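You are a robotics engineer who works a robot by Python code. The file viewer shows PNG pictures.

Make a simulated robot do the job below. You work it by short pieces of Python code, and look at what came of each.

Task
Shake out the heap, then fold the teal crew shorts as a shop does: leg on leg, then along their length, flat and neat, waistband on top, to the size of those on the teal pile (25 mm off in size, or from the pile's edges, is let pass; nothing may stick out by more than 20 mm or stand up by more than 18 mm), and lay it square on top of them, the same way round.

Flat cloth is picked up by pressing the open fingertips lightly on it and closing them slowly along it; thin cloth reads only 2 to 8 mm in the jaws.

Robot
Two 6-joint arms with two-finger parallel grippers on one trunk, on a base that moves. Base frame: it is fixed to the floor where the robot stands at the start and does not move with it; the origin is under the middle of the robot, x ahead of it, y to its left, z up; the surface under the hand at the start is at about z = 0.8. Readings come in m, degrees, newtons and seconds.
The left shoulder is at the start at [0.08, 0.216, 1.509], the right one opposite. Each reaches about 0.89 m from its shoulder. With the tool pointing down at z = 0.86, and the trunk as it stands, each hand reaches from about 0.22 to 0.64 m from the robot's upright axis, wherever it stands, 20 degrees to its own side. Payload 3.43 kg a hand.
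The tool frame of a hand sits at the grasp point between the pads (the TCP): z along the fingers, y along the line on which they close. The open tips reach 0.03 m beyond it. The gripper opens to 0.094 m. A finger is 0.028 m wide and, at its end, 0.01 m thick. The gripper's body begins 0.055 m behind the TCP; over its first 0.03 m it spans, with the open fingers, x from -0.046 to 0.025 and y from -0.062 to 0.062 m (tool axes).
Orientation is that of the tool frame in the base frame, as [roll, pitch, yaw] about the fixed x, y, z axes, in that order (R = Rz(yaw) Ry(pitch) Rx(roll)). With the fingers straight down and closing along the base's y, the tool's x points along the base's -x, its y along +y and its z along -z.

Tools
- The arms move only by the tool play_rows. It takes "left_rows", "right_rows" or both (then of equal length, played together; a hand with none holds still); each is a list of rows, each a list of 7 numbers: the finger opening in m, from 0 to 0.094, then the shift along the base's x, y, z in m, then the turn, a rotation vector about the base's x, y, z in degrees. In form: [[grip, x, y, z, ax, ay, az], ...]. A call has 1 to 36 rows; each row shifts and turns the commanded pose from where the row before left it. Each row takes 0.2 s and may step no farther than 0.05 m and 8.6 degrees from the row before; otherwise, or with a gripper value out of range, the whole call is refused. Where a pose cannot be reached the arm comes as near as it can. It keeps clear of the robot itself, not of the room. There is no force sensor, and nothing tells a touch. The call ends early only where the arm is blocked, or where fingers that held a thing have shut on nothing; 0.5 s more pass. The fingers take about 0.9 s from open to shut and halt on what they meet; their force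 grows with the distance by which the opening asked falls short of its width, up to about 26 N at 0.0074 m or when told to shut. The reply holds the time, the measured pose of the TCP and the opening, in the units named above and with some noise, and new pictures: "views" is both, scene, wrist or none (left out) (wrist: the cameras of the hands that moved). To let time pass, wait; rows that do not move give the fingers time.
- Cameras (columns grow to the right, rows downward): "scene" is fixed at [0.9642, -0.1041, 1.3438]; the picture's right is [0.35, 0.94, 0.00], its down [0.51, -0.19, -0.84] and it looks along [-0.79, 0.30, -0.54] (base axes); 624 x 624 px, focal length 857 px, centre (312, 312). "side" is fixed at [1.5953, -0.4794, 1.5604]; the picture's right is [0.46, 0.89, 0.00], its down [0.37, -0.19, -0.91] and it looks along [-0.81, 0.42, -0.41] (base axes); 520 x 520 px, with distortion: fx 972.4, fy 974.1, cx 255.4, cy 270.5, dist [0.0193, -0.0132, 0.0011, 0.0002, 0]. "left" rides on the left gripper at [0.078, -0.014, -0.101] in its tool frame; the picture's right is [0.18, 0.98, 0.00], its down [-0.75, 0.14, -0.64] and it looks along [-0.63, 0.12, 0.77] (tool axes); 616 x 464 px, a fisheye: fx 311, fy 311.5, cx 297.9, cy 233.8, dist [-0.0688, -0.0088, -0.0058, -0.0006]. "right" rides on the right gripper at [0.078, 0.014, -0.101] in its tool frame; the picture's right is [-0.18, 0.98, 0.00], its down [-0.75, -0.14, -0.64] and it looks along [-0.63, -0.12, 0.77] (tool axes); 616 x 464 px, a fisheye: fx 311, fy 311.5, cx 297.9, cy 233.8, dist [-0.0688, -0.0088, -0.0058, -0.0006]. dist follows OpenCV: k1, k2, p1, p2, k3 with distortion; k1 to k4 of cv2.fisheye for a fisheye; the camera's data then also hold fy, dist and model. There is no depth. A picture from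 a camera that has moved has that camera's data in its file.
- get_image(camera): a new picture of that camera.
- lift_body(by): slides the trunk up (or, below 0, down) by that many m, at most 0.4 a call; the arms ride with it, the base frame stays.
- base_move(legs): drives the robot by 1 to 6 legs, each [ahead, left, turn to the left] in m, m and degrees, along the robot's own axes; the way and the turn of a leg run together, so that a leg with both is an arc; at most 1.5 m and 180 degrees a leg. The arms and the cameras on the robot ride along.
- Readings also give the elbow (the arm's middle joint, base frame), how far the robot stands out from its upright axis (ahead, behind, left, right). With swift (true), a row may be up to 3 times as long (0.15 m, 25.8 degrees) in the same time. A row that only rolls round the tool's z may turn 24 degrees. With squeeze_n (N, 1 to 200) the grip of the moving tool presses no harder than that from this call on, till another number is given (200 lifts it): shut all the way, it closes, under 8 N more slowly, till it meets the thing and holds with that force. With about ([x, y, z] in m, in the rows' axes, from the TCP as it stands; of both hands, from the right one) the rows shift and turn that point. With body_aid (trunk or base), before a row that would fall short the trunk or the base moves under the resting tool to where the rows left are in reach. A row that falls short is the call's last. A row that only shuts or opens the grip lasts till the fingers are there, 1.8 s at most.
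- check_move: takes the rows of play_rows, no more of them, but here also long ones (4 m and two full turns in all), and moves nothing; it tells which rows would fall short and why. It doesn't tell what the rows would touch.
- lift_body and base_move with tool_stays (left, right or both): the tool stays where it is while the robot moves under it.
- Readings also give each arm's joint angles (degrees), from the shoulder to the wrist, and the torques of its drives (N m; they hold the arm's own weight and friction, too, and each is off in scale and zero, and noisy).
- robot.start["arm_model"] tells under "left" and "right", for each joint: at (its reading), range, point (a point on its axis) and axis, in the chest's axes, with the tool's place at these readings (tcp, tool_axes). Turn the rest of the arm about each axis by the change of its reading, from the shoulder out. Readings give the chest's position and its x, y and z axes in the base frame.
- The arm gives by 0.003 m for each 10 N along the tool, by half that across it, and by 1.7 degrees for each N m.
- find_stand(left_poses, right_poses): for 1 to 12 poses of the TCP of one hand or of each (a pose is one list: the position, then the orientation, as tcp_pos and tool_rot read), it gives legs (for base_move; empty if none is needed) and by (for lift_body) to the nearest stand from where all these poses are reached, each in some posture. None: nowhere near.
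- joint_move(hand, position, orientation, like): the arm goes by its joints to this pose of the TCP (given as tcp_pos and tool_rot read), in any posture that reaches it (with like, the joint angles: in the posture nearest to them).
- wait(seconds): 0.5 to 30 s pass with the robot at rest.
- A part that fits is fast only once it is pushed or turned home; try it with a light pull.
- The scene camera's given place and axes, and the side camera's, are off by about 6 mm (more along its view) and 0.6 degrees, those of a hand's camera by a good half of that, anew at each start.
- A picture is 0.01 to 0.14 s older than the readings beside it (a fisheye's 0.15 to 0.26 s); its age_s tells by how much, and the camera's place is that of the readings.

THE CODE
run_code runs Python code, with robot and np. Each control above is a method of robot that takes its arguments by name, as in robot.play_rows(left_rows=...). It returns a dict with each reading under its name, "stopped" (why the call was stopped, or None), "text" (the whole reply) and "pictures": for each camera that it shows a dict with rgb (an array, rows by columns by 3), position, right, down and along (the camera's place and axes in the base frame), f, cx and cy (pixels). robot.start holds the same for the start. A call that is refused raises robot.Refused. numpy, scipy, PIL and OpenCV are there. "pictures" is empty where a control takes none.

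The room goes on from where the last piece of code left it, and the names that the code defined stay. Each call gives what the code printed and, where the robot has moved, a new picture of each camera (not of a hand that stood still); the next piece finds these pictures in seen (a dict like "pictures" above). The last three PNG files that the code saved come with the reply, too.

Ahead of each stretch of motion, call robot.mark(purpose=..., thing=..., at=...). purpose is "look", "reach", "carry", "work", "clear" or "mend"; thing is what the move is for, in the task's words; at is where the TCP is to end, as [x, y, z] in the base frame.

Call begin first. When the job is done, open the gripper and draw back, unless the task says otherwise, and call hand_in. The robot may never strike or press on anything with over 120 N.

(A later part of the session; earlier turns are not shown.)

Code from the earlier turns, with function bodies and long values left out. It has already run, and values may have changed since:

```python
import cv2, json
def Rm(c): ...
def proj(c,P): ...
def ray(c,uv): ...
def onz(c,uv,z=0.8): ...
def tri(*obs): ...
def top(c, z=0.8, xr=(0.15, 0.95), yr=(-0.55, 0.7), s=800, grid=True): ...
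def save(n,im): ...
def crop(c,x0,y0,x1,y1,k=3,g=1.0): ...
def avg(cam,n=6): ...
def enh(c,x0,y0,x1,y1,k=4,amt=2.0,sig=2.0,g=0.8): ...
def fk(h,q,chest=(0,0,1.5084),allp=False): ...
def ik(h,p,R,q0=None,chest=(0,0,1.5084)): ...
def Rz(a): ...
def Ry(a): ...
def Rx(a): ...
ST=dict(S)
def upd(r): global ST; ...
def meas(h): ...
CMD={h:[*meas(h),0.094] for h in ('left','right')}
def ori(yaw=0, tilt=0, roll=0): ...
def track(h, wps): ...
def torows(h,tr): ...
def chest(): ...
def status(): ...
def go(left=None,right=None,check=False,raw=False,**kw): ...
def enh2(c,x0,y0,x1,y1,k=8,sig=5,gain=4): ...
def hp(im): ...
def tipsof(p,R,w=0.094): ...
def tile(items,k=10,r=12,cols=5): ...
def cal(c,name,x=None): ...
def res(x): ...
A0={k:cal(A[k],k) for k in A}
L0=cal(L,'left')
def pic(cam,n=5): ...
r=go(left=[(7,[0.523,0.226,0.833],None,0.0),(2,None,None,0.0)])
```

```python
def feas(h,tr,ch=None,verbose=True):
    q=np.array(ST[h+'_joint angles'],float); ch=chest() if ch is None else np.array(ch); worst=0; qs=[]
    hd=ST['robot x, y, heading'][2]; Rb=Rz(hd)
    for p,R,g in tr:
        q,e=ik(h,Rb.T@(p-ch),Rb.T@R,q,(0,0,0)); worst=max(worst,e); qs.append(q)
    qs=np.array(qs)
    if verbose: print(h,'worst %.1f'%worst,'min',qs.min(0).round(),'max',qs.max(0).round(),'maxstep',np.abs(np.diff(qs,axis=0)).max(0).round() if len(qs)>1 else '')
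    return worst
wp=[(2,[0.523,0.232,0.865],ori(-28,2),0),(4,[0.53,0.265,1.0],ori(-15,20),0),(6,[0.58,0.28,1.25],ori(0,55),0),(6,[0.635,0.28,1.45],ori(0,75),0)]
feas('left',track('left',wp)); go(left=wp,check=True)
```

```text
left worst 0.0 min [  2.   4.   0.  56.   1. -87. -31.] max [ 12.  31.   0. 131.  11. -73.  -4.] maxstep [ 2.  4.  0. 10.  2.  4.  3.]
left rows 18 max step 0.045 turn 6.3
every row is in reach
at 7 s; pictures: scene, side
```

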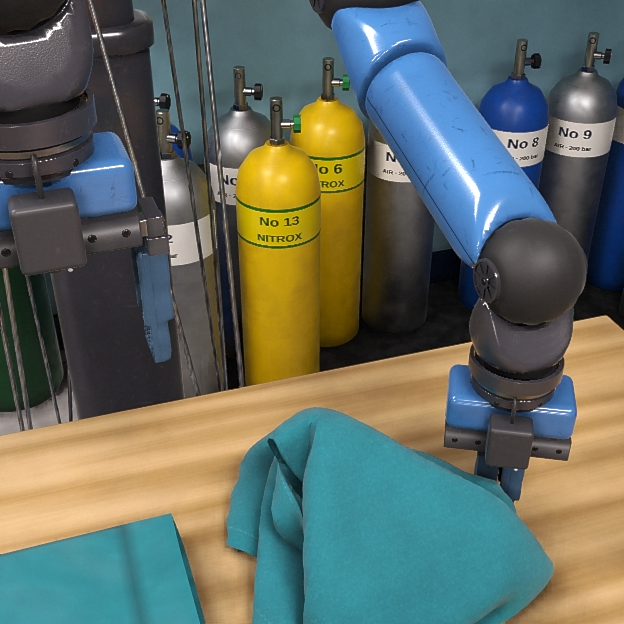

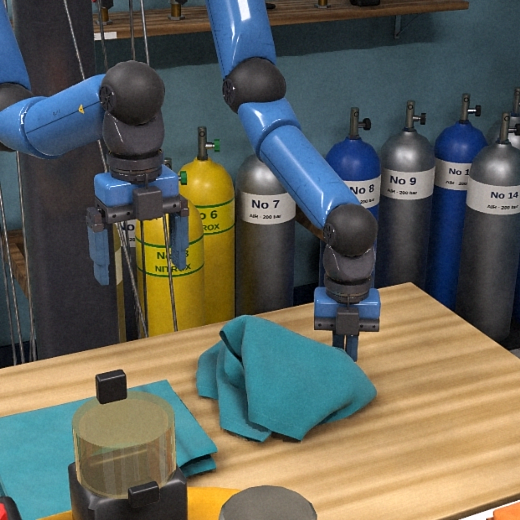

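```python
robot.mark(purpose='work',thing='lift the heap of teal crew shorts to shake it out',at=[0.635,0.28,1.45])
r=go(left=wp)
B={k:pic(k,5) for k in ('scene','side','right','left')}
save('a',B['right']['rgb'])
```

```text
left pos [0.6355 0.2807 1.4499] rot [-179.8, 74.7, -179.9] grip 0.0072 err mm [ 0.5  0.7 -0.1] q [10.3, 31.4, 0.0, 128.7, 10.1, -85.8, -3.5]
right pos [ 0.5245 -0.0911  1.0685] rot [-180.0, 0.0, 179.9] grip 0.0939 err mm [ 0.5  0.1 -0.4] q [-15.6, 19.5, 0.0, 94.4, 0.0, -113.8, 15.7]
t 11.1 chest [0.0007, 0.0002, 1.5084] base [-0.0001, 0.0011, 0.0]
at 14 s; pictures: scene, left, side, a.png
```

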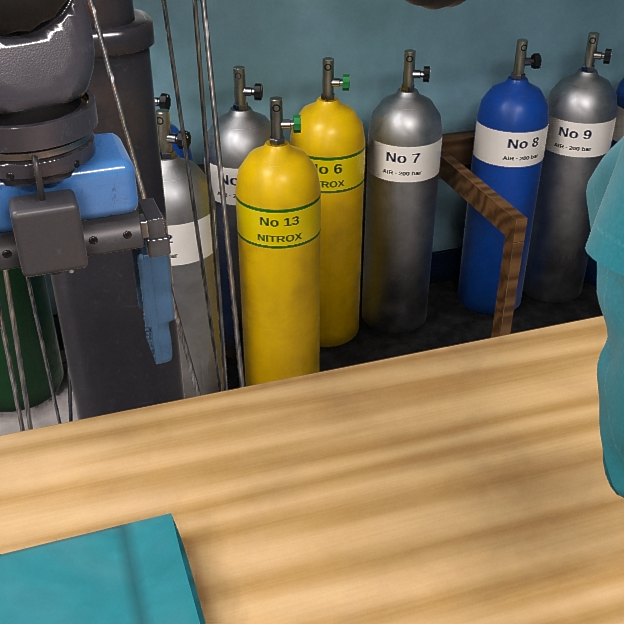

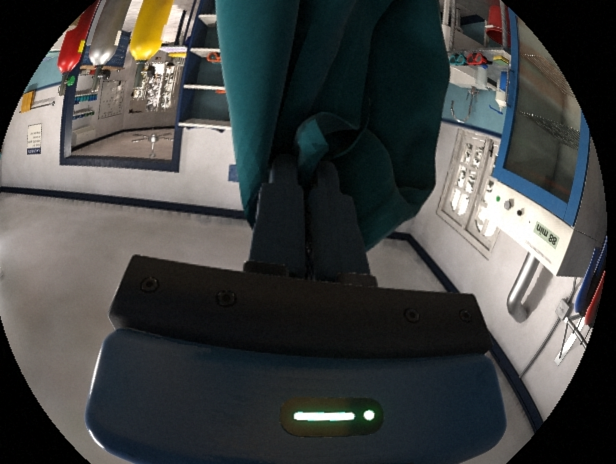

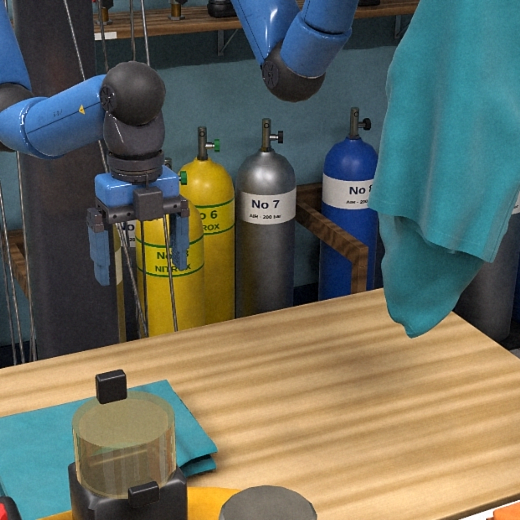

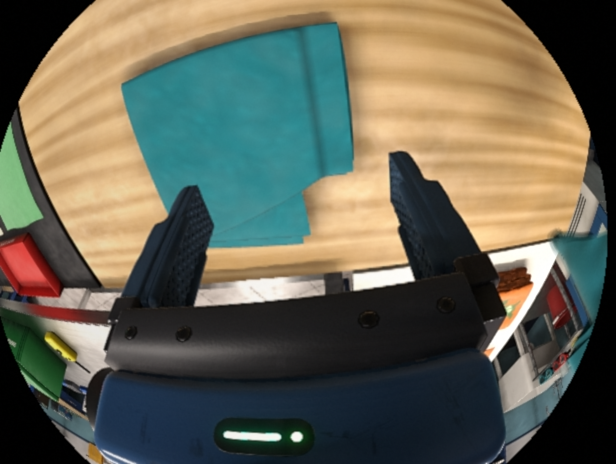

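```python
B={k:pic(k,6) for k in ('scene','side','left')}
save('a',enh(B['side'],350,0,520,350,3,1.5)); save('b',enh(B['left'],190,0,470,270,4,1.0,2,0.5)); save('c',enh(B['scene'],560,100,624,520,3,1.5))
print(tri((B['scene'],(586,249)),(B['side'],(369,208))), tri((B['scene'],(622,497)),(B['side'],(392,322))))
```

```text
(array([0.60687727, 0.19923618, 1.10576628]), [0.00012199348161903866, 0.00012199348161883303]) (array([0.6750634 , 0.20124819, 0.97030676]), [0.0026647234140795392, 0.0026647234140794356])
at 19 s; pictures: a.png, b.png, c.png
```

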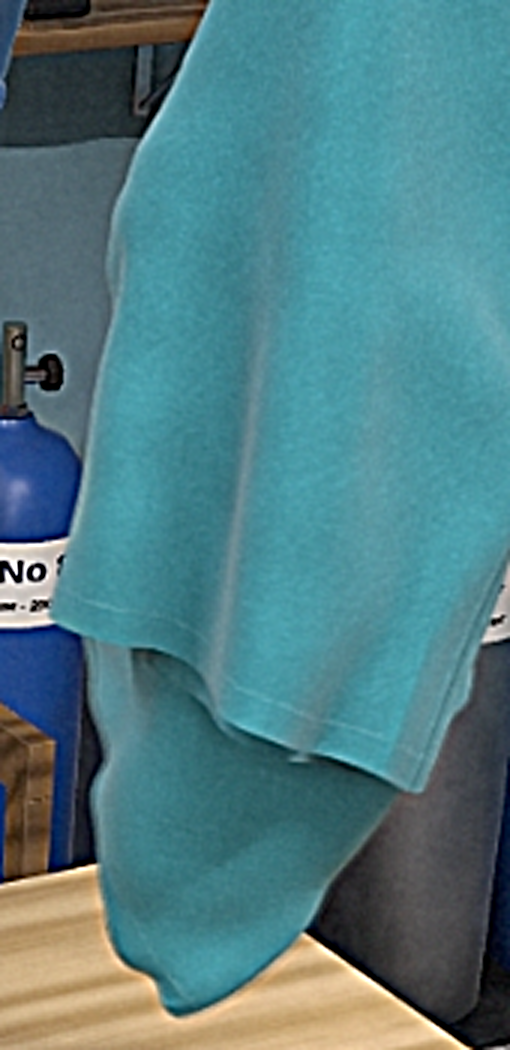

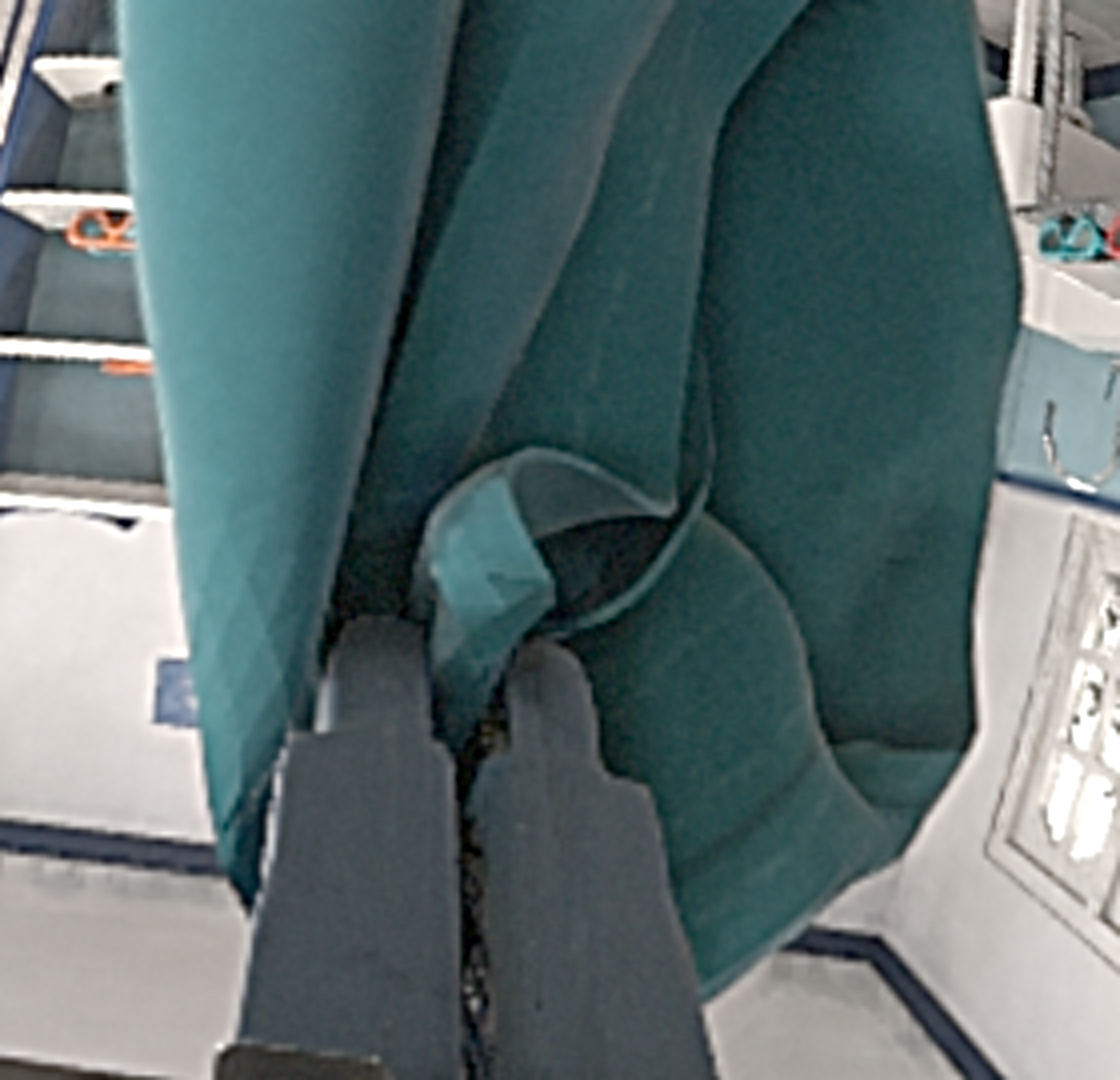

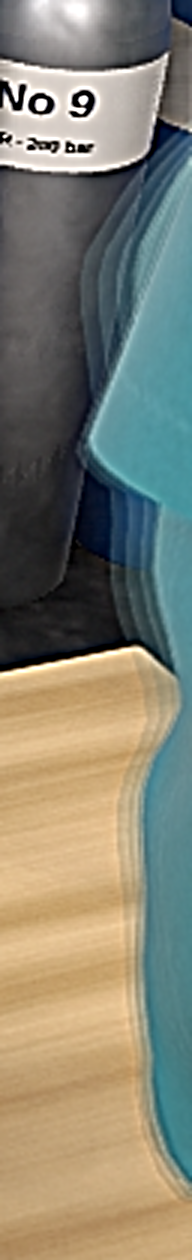

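```python
wp=[(11,[0.47,0.04,1.22],ori(50,72),0.094)]
feas('right',track('right',wp)); go(right=wp,check=True)
q,_=ik('right',np.array([0.47,0.04,1.22]),ori(50,72),ST['right_joint angles']); print(np.round(fk('right',q,allp=True)[2],2)); print(ST['left_elbow'])
```

```text
right worst 0.0 min [ -22.   -6.    0.  101.    1. -111.  -28.] max [-17.  16.   0. 129.  32. -57.  13.] maxstep [1. 3. 0. 6. 6. 6. 8.]
right rows 11 max step 0.019 turn 7.8
every row is in reach
[[ 0.08 -0.22  1.61]
 [ 0.08 -0.22  1.51]
 [ 0.07 -0.22  1.4 ]
 [ 0.08 -0.22  1.14]
 [ 0.18 -0.18  1.17]
 [ 0.34 -0.11  1.28]
 [ 0.39 -0.06  1.26]]
[0.297, 0.255, 1.218]
at 21 s; pictures: scene, side
```

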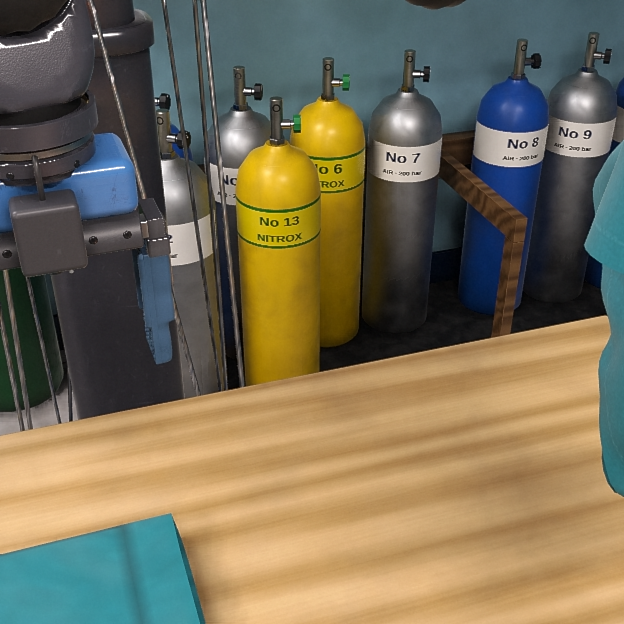

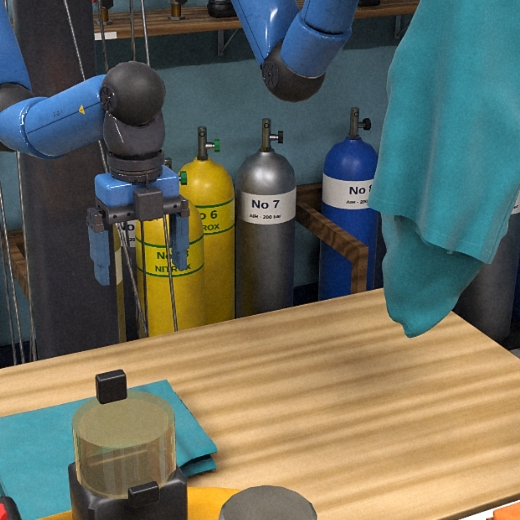

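```python
robot.mark(purpose='reach',thing='other waistband corner of the teal crew shorts',at=[0.47,0.04,1.22])
r=go(right=wp)
R1=pic('right',1)
save('a',enh(pic('right',3),170,0,450,310,4,1.0,2,0.6))
```

```text
left pos [0.6356 0.2807 1.4498] rot [-179.9, 74.7, 180.0] grip 0.0072 err mm [ 0.6  0.7 -0.2] q [10.4, 31.4, 0.0, 128.7, 10.1, -85.7, -3.5]
right pos [0.4709 0.0399 1.2196] rot [179.8, 72.2, -130.3] grip 0.0939 err mm [ 0.9 -0.1 -0.4] q [-21.9, -6.3, 0.0, 128.6, 32.3, -56.8, -28.3]
t 23.4 chest [0.0007, 0.0001, 1.5084] base [-0.0001, 0.0011, 0.0]
at 23 s; pictures: scene, right, side, a.png
```

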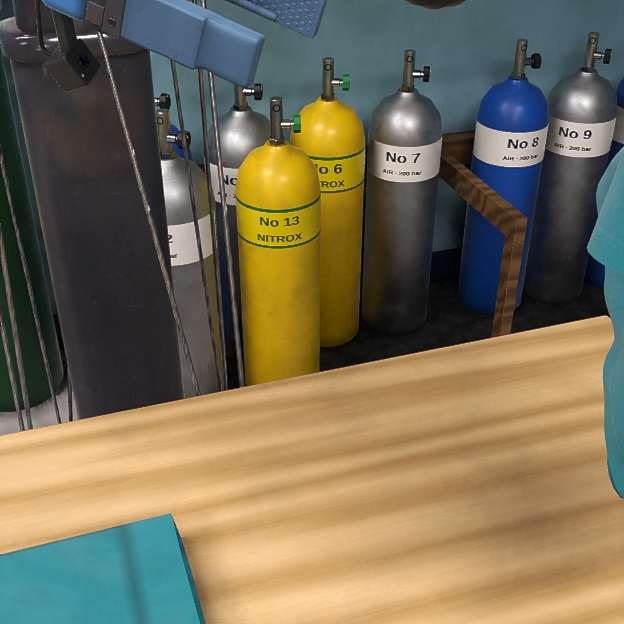

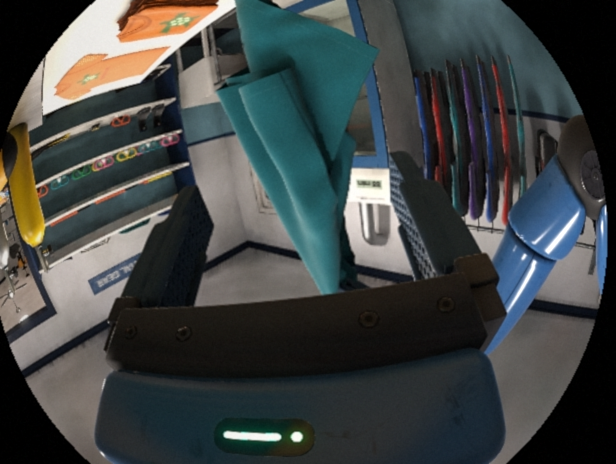

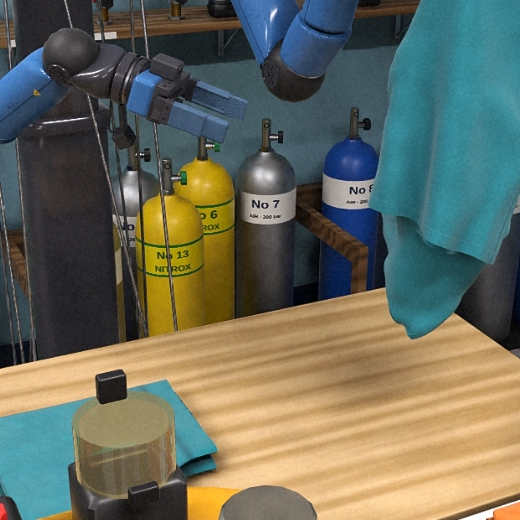

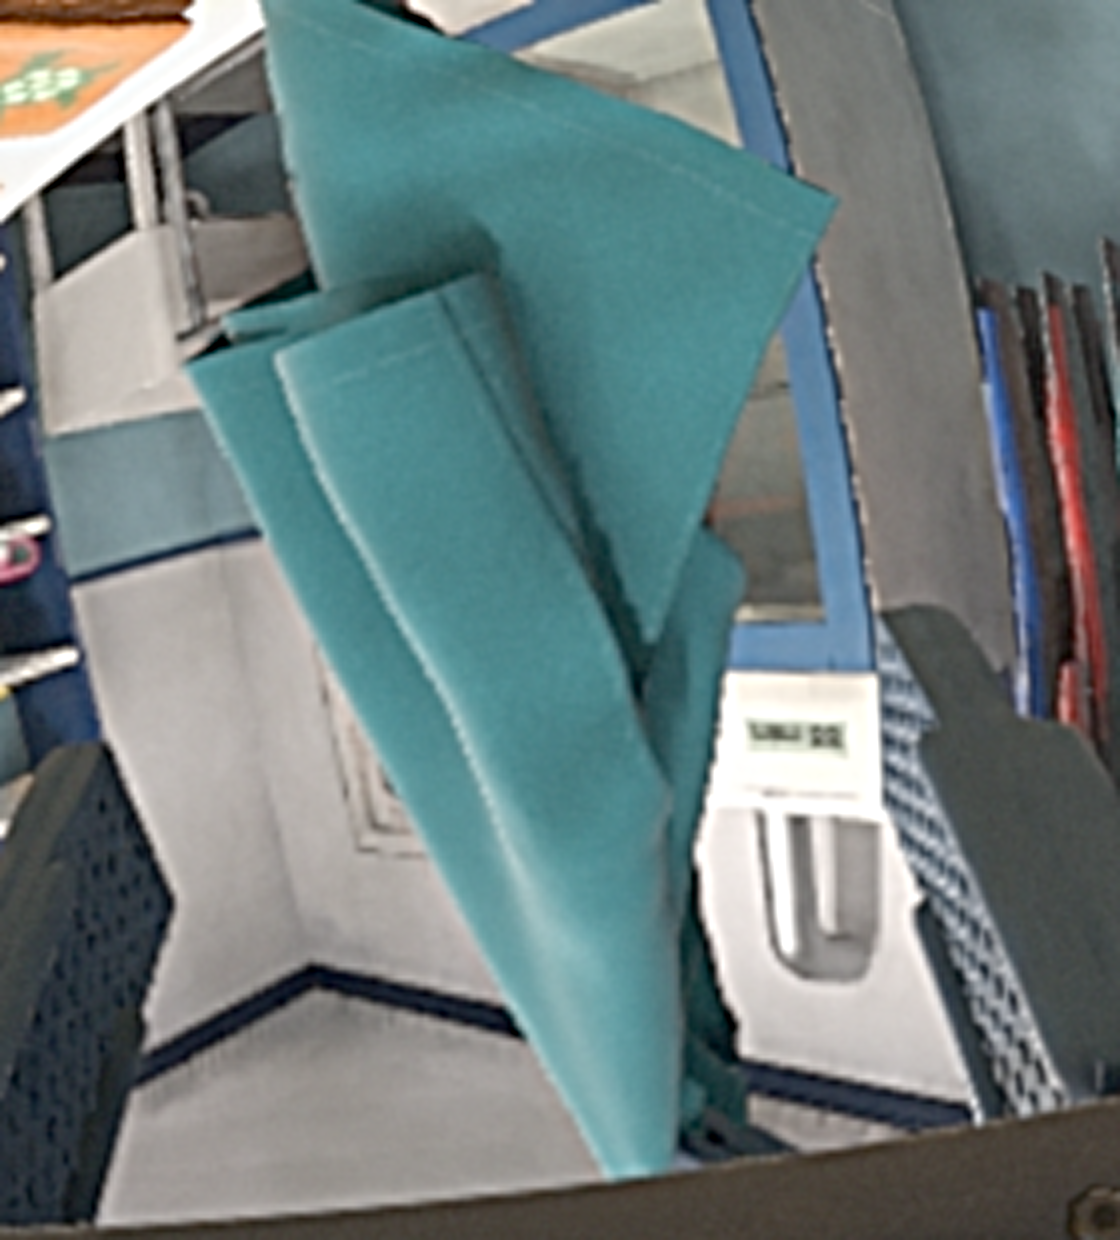

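```python
def virt(c,target,fov=70,n=1000,up=(0,0,1),g=0.65,amt=0.8,w=None):
    a=np.array(target,float)-c['position']; a/=np.linalg.norm(a)
    r=np.cross(a,up); r/=np.linalg.norm(r); d=np.cross(a,r); f=n/2/np.tan(np.radians(fov/2)); w=w or n
    U,V=np.meshgrid(np.arange(w)-w/2,np.arange(n)-n/2)
    P=c['position']+a+(U[...,None]*r+V[...,None]*d)/f
    uv=proj(c,P.reshape(-1,3)).astype(np.float32).reshape(n,w,2)
    src=c.get('f32',c['rgb'].astype(np.float32)); src=(255*(src/255.)**g).astype(np.float32)
    src=src+amt*(src-cv2.GaussianBlur(src,(0,0),2))
    im=np.clip(cv2.remap(src,uv[...,0],uv[...,1],cv2.INTER_CUBIC),0,255).astype(np.uint8)
    return im,dict(position=c['position'],right=r,down=d,along=a,f=f,cx=w/2,cy=n/2,rgb=im)
R1=pic('right',2); Lc=pic('left',4)
im,v1=virt(R1,[0.65,0.28,1.2],75,1200,w=800)
for z in np.arange(0.9,1.5,0.1):
    u,v=proj(v1,[0.655,0.28,z])[0]; cv2.putText(im,'%.1f'%z,(10,int(v)),0,.6,(255,0,0),2)
save('a',im)
im,v2=virt(Lc,[0.67,0.29,1.40],80,1000,g=0.45); save('b',im)
```

```text
at 23 s; pictures: a.png, b.png
```

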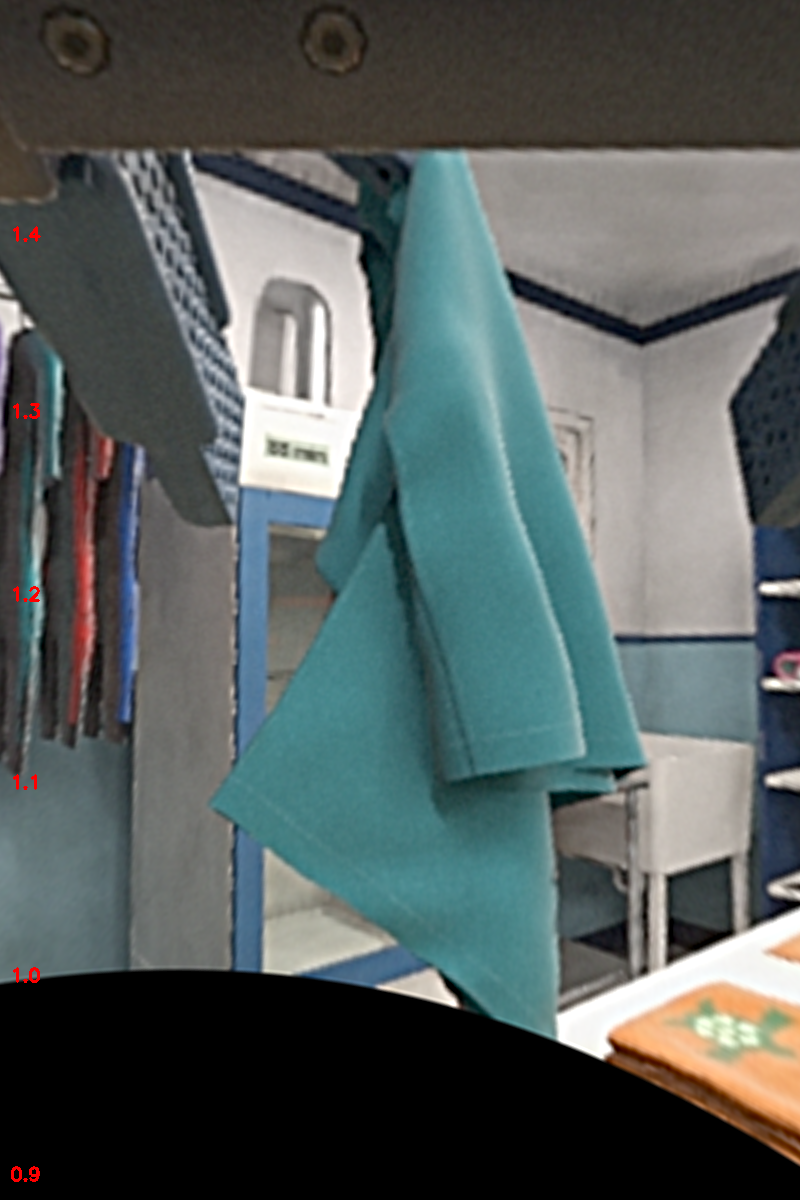

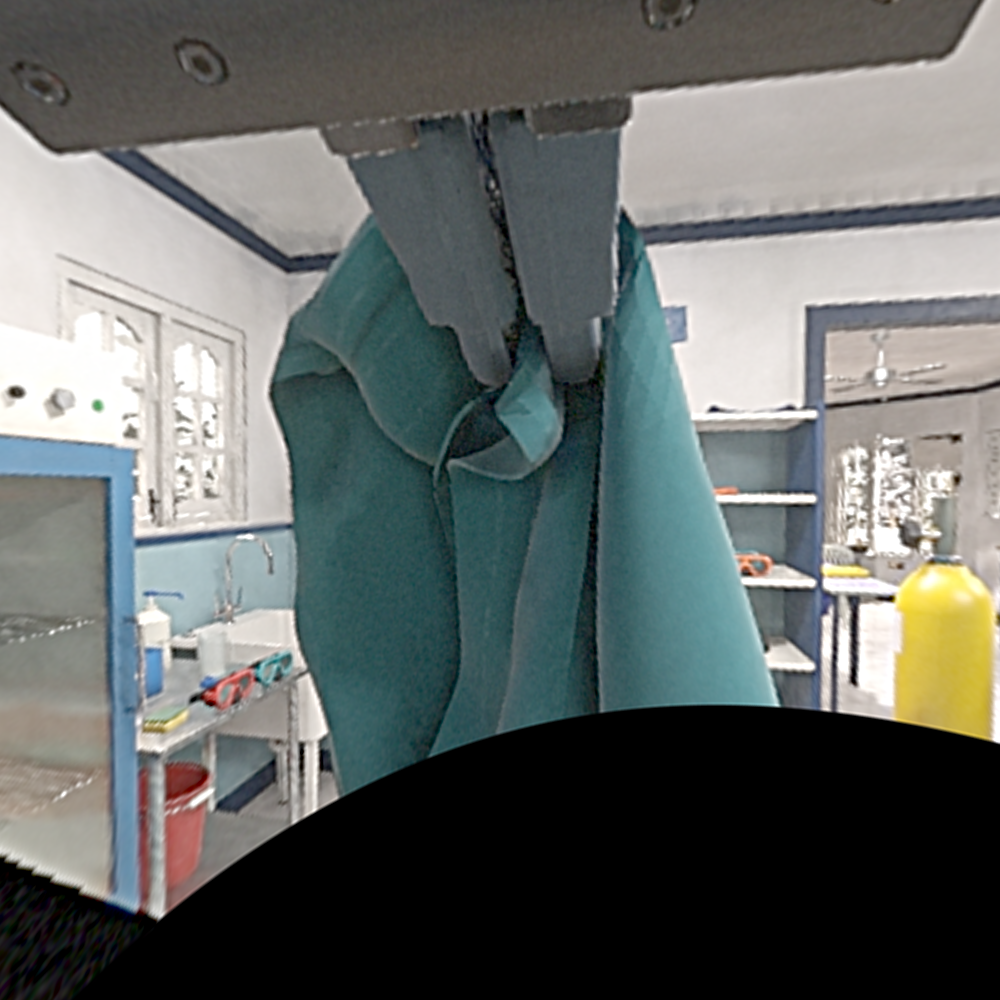

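```python
for x in (0.68,0.70,0.72,0.74,0.76):
  for z in (1.36,1.42,1.46):
    print(x,z,[t for t in range(0,60,5) if ik('left',np.array([x,0.17,z]),ori(-5,t),ST['left_joint angles'])[1]<1][:1], proj(B['side'],[x,0.17,1.1]).round(), proj(B['scene'],[x,0.17,1.1]).round())
```

```text
0.68 1.36 [35] [[382. 235.]] [[622. 334.]]
0.68 1.42 [40] [[382. 235.]] [[622. 334.]]
0.68 1.46 [45] [[382. 235.]] [[622. 334.]]
0.7 1.36 [30] [[391. 241.]] [[648. 356.]]
0.7 1.42 [40] [[391. 241.]] [[648. 356.]]
0.7 1.46 [45] [[391. 241.]] [[648. 356.]]
0.72 1.36 [25] [[400. 246.]] [[676. 379.]]
0.72 1.42 [35] [[400. 246.]] [[676. 379.]]
0.72 1.46 [40] [[400. 246.]] [[676. 379.]]
0.74 1.36 [15] [[410. 252.]] [[707. 405.]]
0.74 1.42 [25] [[410. 252.]] [[707. 405.]]
0.74 1.46 [30] [[410. 252.]] [[707. 405.]]
0.76 1.36 [0] [[420. 258.]] [[740. 432.]]
0.76 1.42 [5] [[420. 258.]] [[740. 432.]]
0.76 1.46 [5] [[420. 258.]] [[740. 432.]]
at 23 s; pictures: none, as the robot has not moved
```

```python
wp=[(4,[0.70,0.225,1.43],ori(-3,46),0),(5,[0.75,0.17,1.39],ori(-5,16),0)]
tr=track('left',wp)
pe,Re,_=tr[-1]
sh=[]
for k in range(2): sh+=[(pe+[0,0,-0.09],Re,0),(pe+[0,0,-0.09],Re,0),(pe,Re,0),(pe,Re,0)]
if feas('left',tr+sh)<1:
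    robot.mark(purpose='work',thing='shake out the teal crew shorts',at=list(pe))
    r=go(left=tr+sh,raw=True,swift=True)
    upd(robot.wait(seconds=1.5))
    R1=pic('right',1); Lc=pic('left',2)
    im,v1=virt(R1,[0.72,0.17,1.15],80,1200,w=800); save('a',im)
```

```text
left worst 0.0 min [  -4.   36.    0.   63.    0. -115.   -3.] max [  8.  68.   0. 124.   8. -92.  -1.] maxstep [ 2.  9.  0. 10.  2.  7.  0.]
left pos [0.7496 0.17   1.391 ] rot [-179.9, 15.8, 175.1] grip 0.0068 err mm [-0.4  0.   1. ] q [-3.8, 68.2, 0.0, 62.9, 0.3, -115.3, -0.9]
right pos [0.4711 0.04   1.2189] rot [179.6, 72.1, -130.5] grip 0.0939 err mm [ 1.1 -0.  -1.1] q [-21.9, -6.4, 0.0, 128.7, 32.3, -56.9, -28.3]
t 28.1 chest [0.0016, 0.0005, 1.5084] base [-0.0001, 0.0011, 0.0]
at 30 s; pictures: scene, left, side, a.png
```

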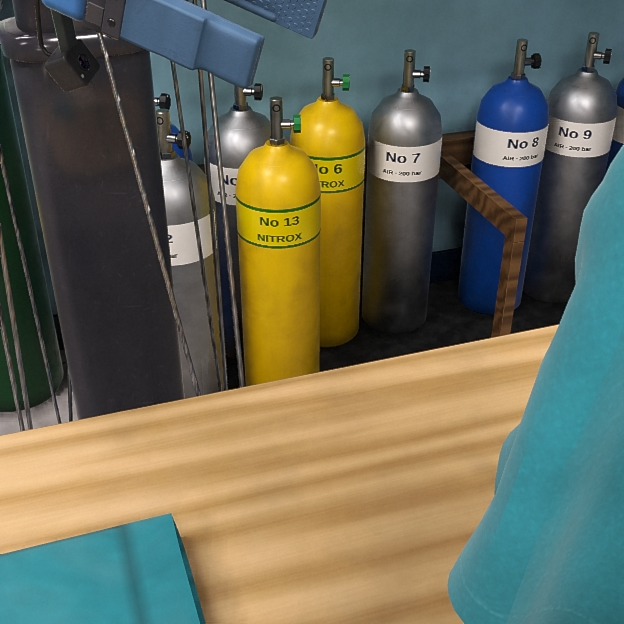

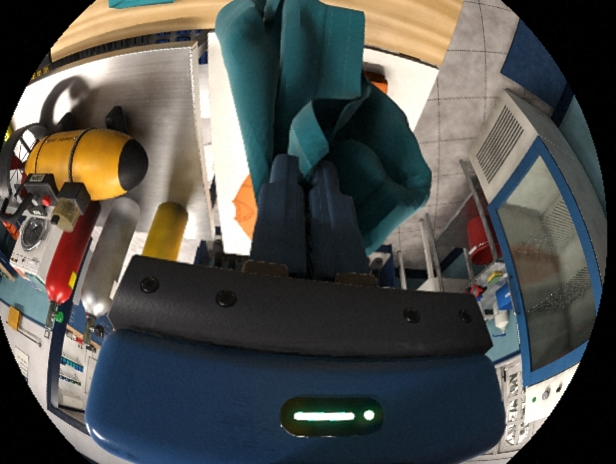

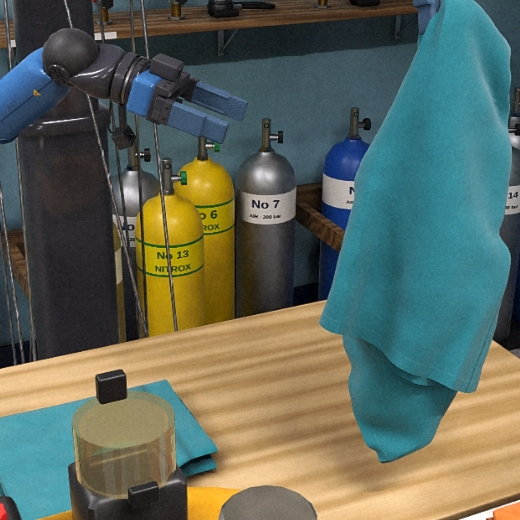

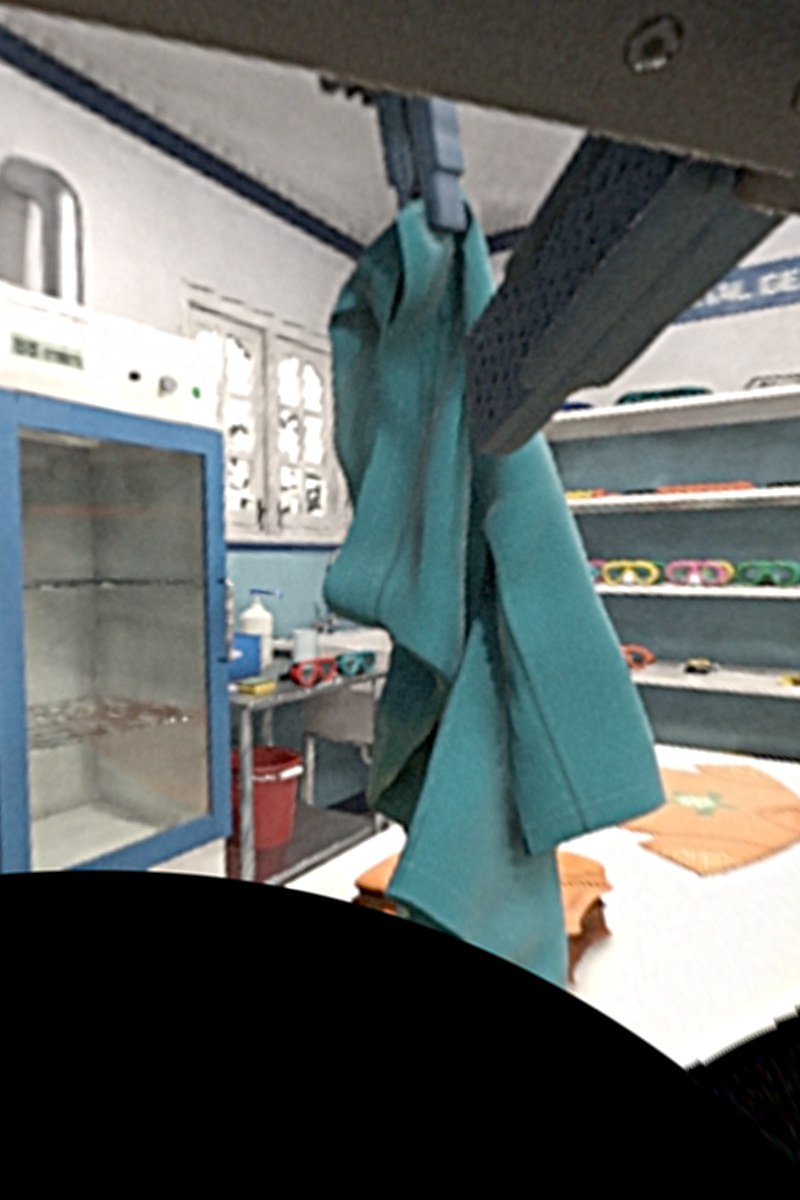

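```python
R1=pic('right',1); Lc=pic('left',1); Sd=pic('side',1); Sc=pic('scene',1)
im,v1=virt(R1,[0.72,0.2,1.2],55,1200,w=800,amt=1.2); save('a',im)
save('b',enh(Lc,200,0,450,270,4,1.2,2,0.5)); save('c',enh(Sd,300,0,520,480,3,1.5))
```

```text
at 32 s; pictures: a.png, b.png, c.png
```

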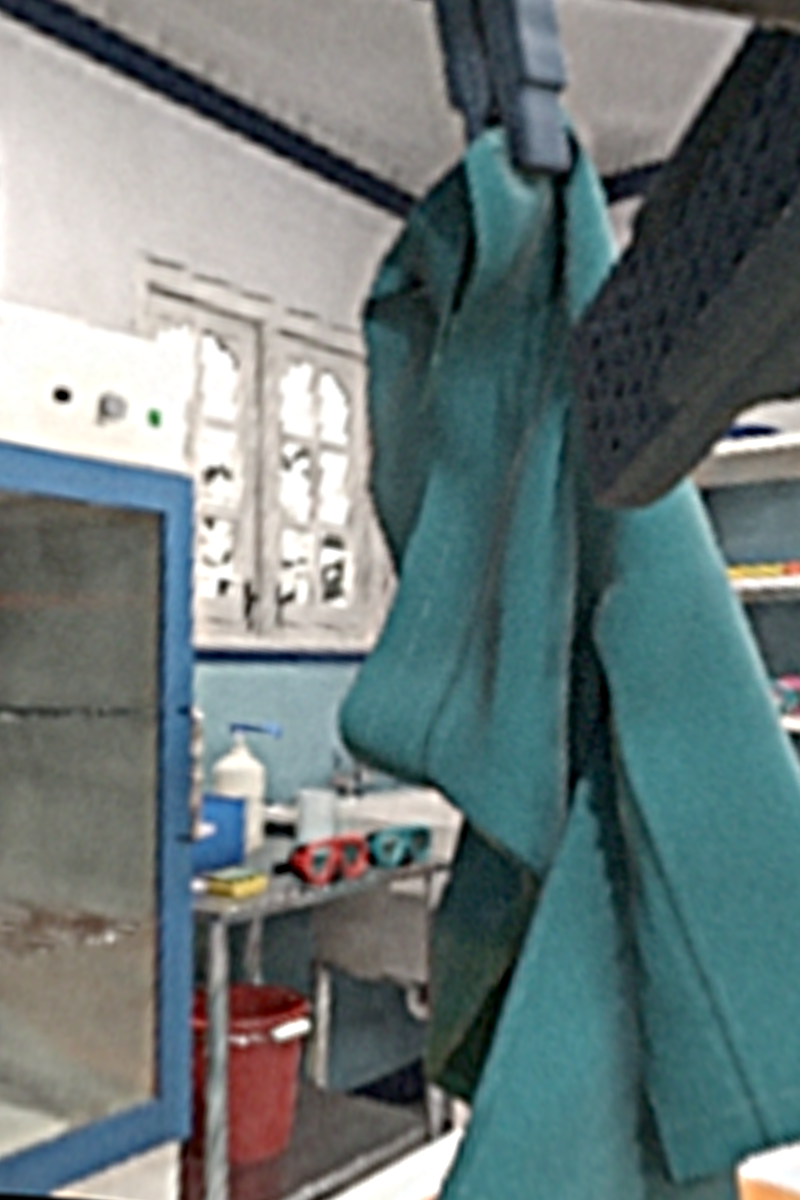

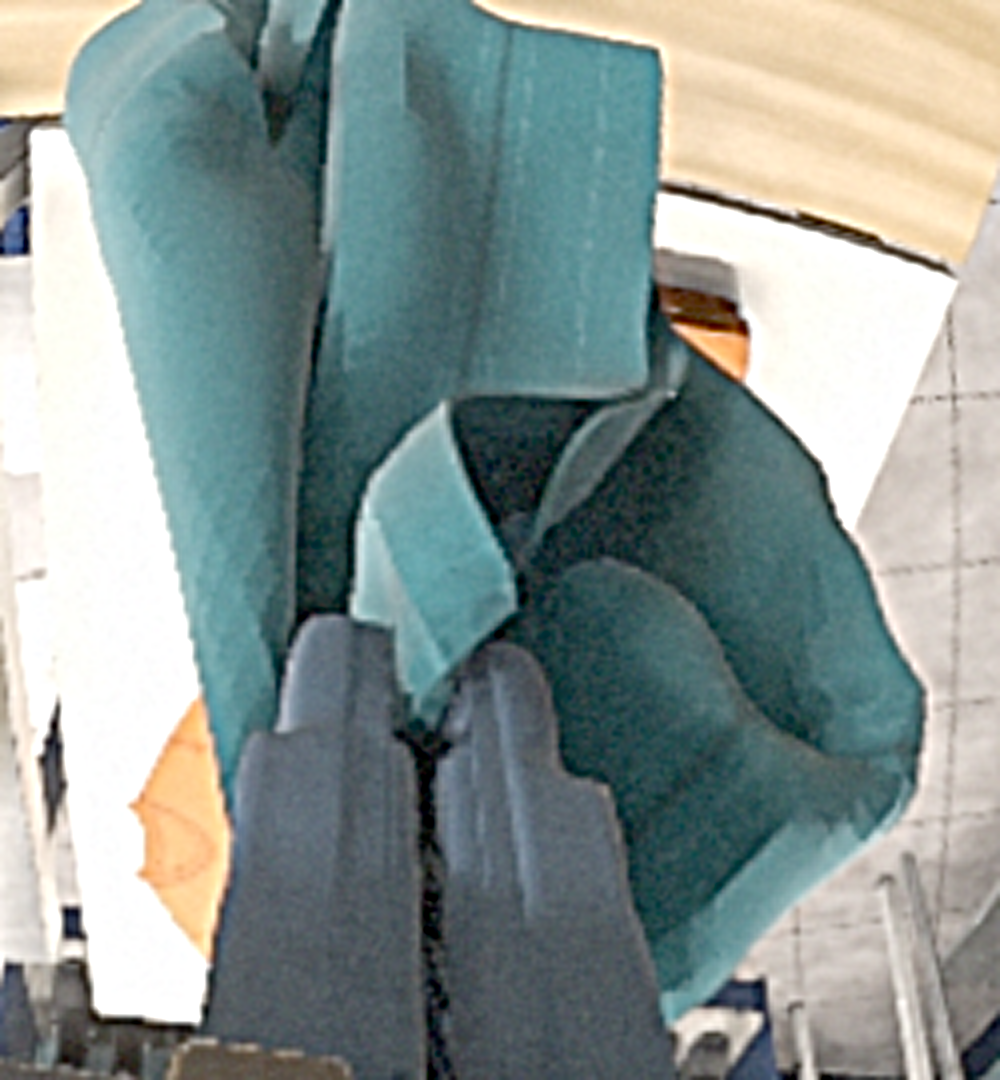

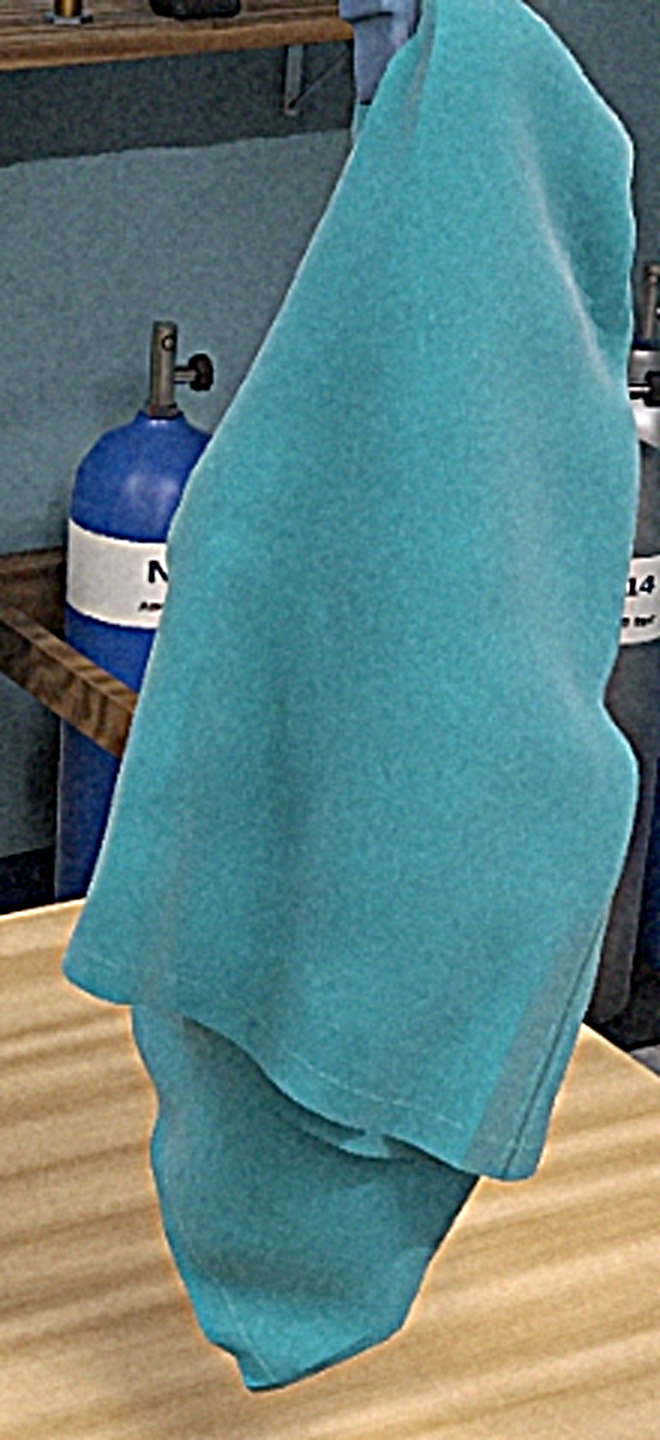

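```python
print('corner',tri((Lc,(365,12)),(v1,(340,730))))
print('seam end',tri((Lc,(328.5,6.2)),(v1,(428,782))))
print('other',tri((Lc,(430,185)),(v1,(365,305))), tri((Lc,(430,185)),(v1,(365,305)),(Sd,(511,50))))
print('loop',tri((Lc,(361,96)),(v1,(447,330))))
print('hem near',tri((Sd,(321,323)),(Sc,(450,590))))
im,v0=virt(R1,[0.72,0.17,1.15],80,1200,w=800)
print('hem near',tri((Sd,(321,323)),(v0,(664,803))))
for x in (0.70,0.75,0.8):
    d=ray(Sd,(383,463)); print((Sd['position']+d*(x-Sd['position'][0])/d[0]).round(3), end=' '); d=ray(Sd,(476,392)); print((Sd['position']+d*(x-Sd['position'][0])/d[0]).round(3))
print(meas('left')[0]+meas('left')[1]@[0,0,0.03])
```

```text
corner (array([0.71015239, 0.21953111, 1.15311455]), [6.10866512830207e-05, 6.108665128316742e-05])
seam end (array([0.71408797, 0.18388218, 1.13614382]), [5.676617639180316e-05, 5.676617639167254e-05])
other (array([0.77434787, 0.25541557, 1.33298051]), [0.00140994664395344, 0.001409946643953443]) (array([0.77568817, 0.25697276, 1.33467411]), [0.003172873823764722, 0.001421576974915638, 0.0033428844167918558])
loop (array([0.73955186, 0.19735257, 1.302928  ]), [0.004364762280459016, 0.004364762280459034])
hem near (array([0.7499176 , 0.04242799, 1.04047292]), [0.00094336913275836, 0.0009433691327584553])
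hem near (array([0.76199983, 0.03553196, 1.04724609]), [0.0007149274499887646, 0.000714927449988455])
[0.7   0.181 0.769] [0.7   0.332 0.839]
[0.75  0.144 0.813] [0.75  0.287 0.88 ]
[0.8   0.107 0.857] [0.8   0.242 0.92 ]
[0.75723855 0.16900228 1.36263346]
at 32 s; pictures: none, as the robot has not moved
```

```python
pl,Rl,_=CMD['left']
wl=[(3,pl+[0,0,0.0],Rl@Rz(-20),0),(10,pl,Rl@Rz(-104),0),(5,pl,Rl@Rz(-130),0)]
wr=[(6,[0.50,0.02,1.22],ori(48,70),0.094),(12,[0.60,-0.035,1.215],ori(45,66),0.08)]
if feas('left',track('left',wl))<1 and feas('right',track('right',wr))<1:
    robot.mark(purpose='reach',thing='hanging waistband corner of the teal crew shorts',at=[0.60,-0.035,1.215])
    r=go(left=wl,right=wr)
    upd(robot.wait(seconds=2))
    R1=pic('right',1); Lc=pic('left',1); Sd=pic('side',1); Sc=pic('scene',1)
    im,v1=virt(R1,[0.75,0.13,1.17],70,1100,w=900,amt=1.2); save('a',im)
```

```text
left worst 0.0 min [  -4.   68.    0.   63.    0. -115.    6.] max [  -4.   68.    0.   63.    0. -115.  129.] maxstep [0. 0. 0. 0. 0. 0. 8.]
right worst 0.0 min [-21.  -6.   0. 112.  32. -67. -34.] max [ -7.  10.   0. 129.  38. -58. -28.] maxstep [1. 1. 0. 2. 0. 1. 1.]
left pos [0.7492 0.1699 1.3908] rot [-167.6, -10.2, -56.2] grip 0.0068 err mm [-0.8 -0.1  0.8] q [-3.8, 68.0, 0.0, 63.2, 0.4, -115.2, 128.9]
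right pos [ 0.6003 -0.0357  1.2148] rot [179.4, 66.3, -135.7] grip 0.079 err mm [ 0.3 -0.7 -0.2] q [-7.0, 10.4, 0.0, 112.1, 37.8, -66.8, -34.1]
t 37.3 chest [0.0009, 0.0001, 1.5084] base [-0.0001, 0.0011, 0.0]
at 40 s; pictures: scene, right, left, side, a.png
```

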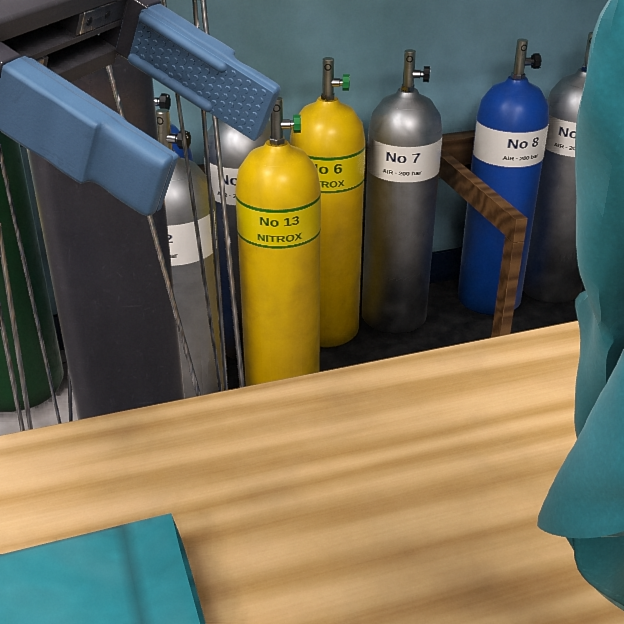

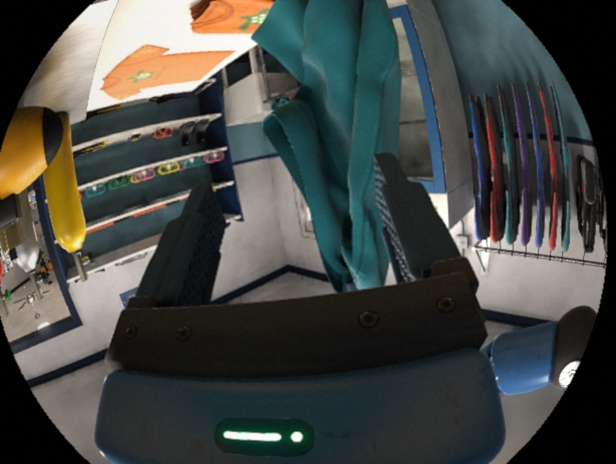

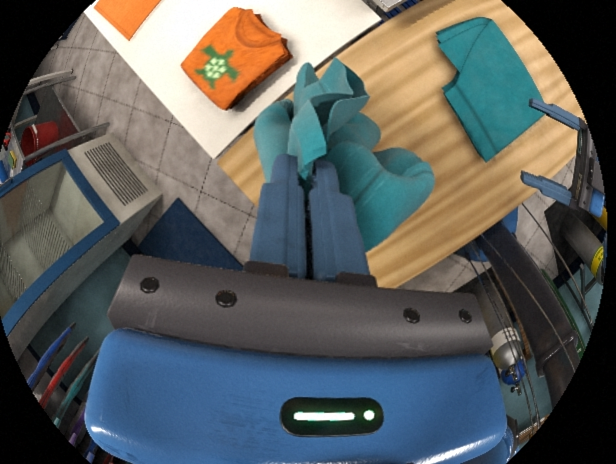

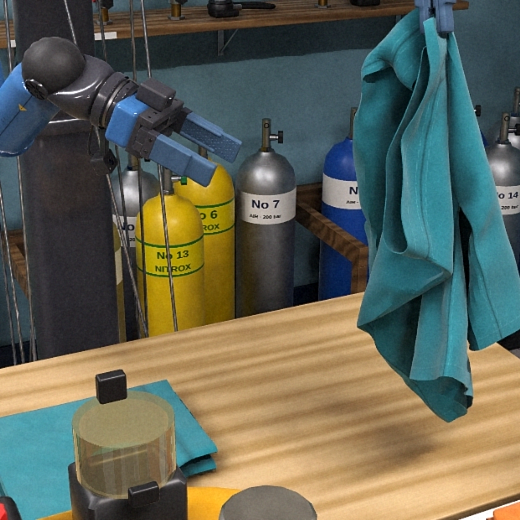

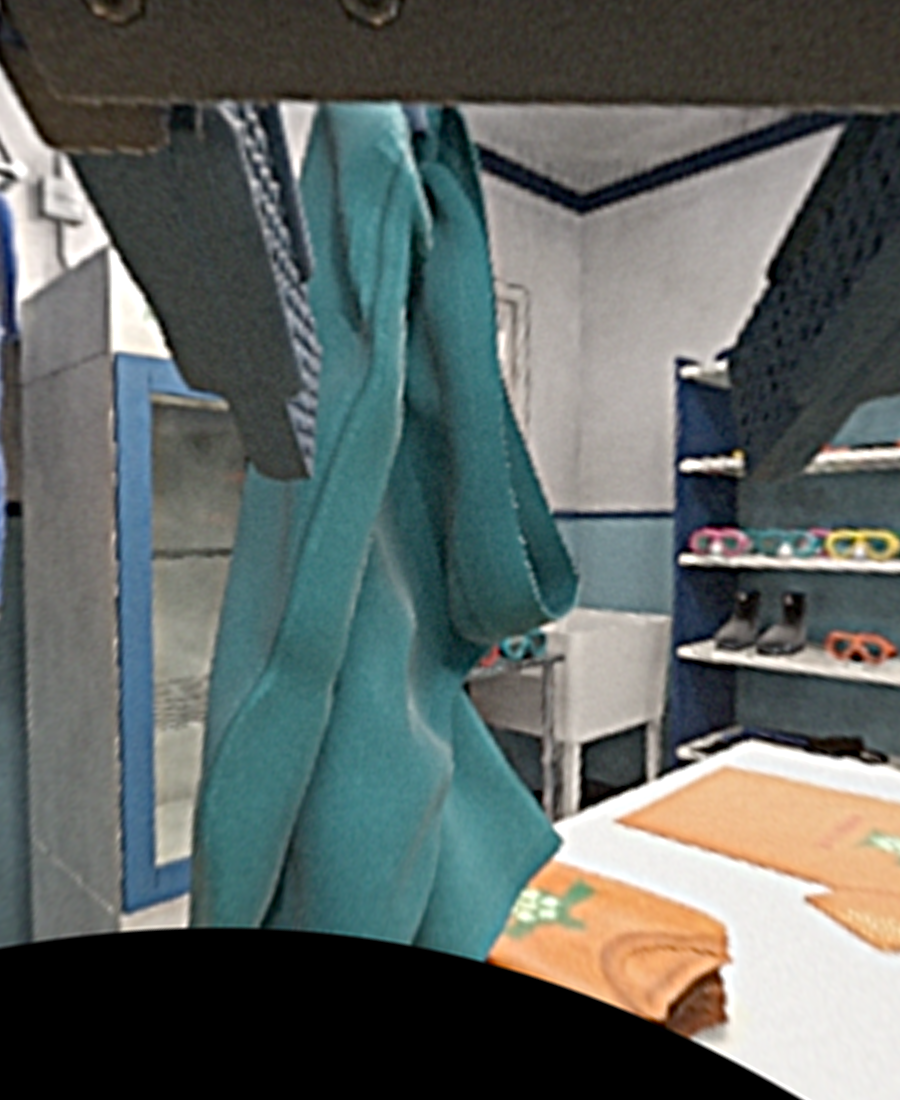

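```python
R1=pic('right',1); Lc=pic('left',2); Sd=pic('side',2); Sc=pic('scene',1)
save('a',enh(Sd,345,0,520,220,6,2.0,2,0.7)); save('b',enh(Sd,345,200,520,430,6,2.0,2,0.7)); save('c',enh(Lc,240,40,450,260,5,1.5,2,0.7))
```

```text
at 40 s; pictures: a.png, b.png, c.png
```

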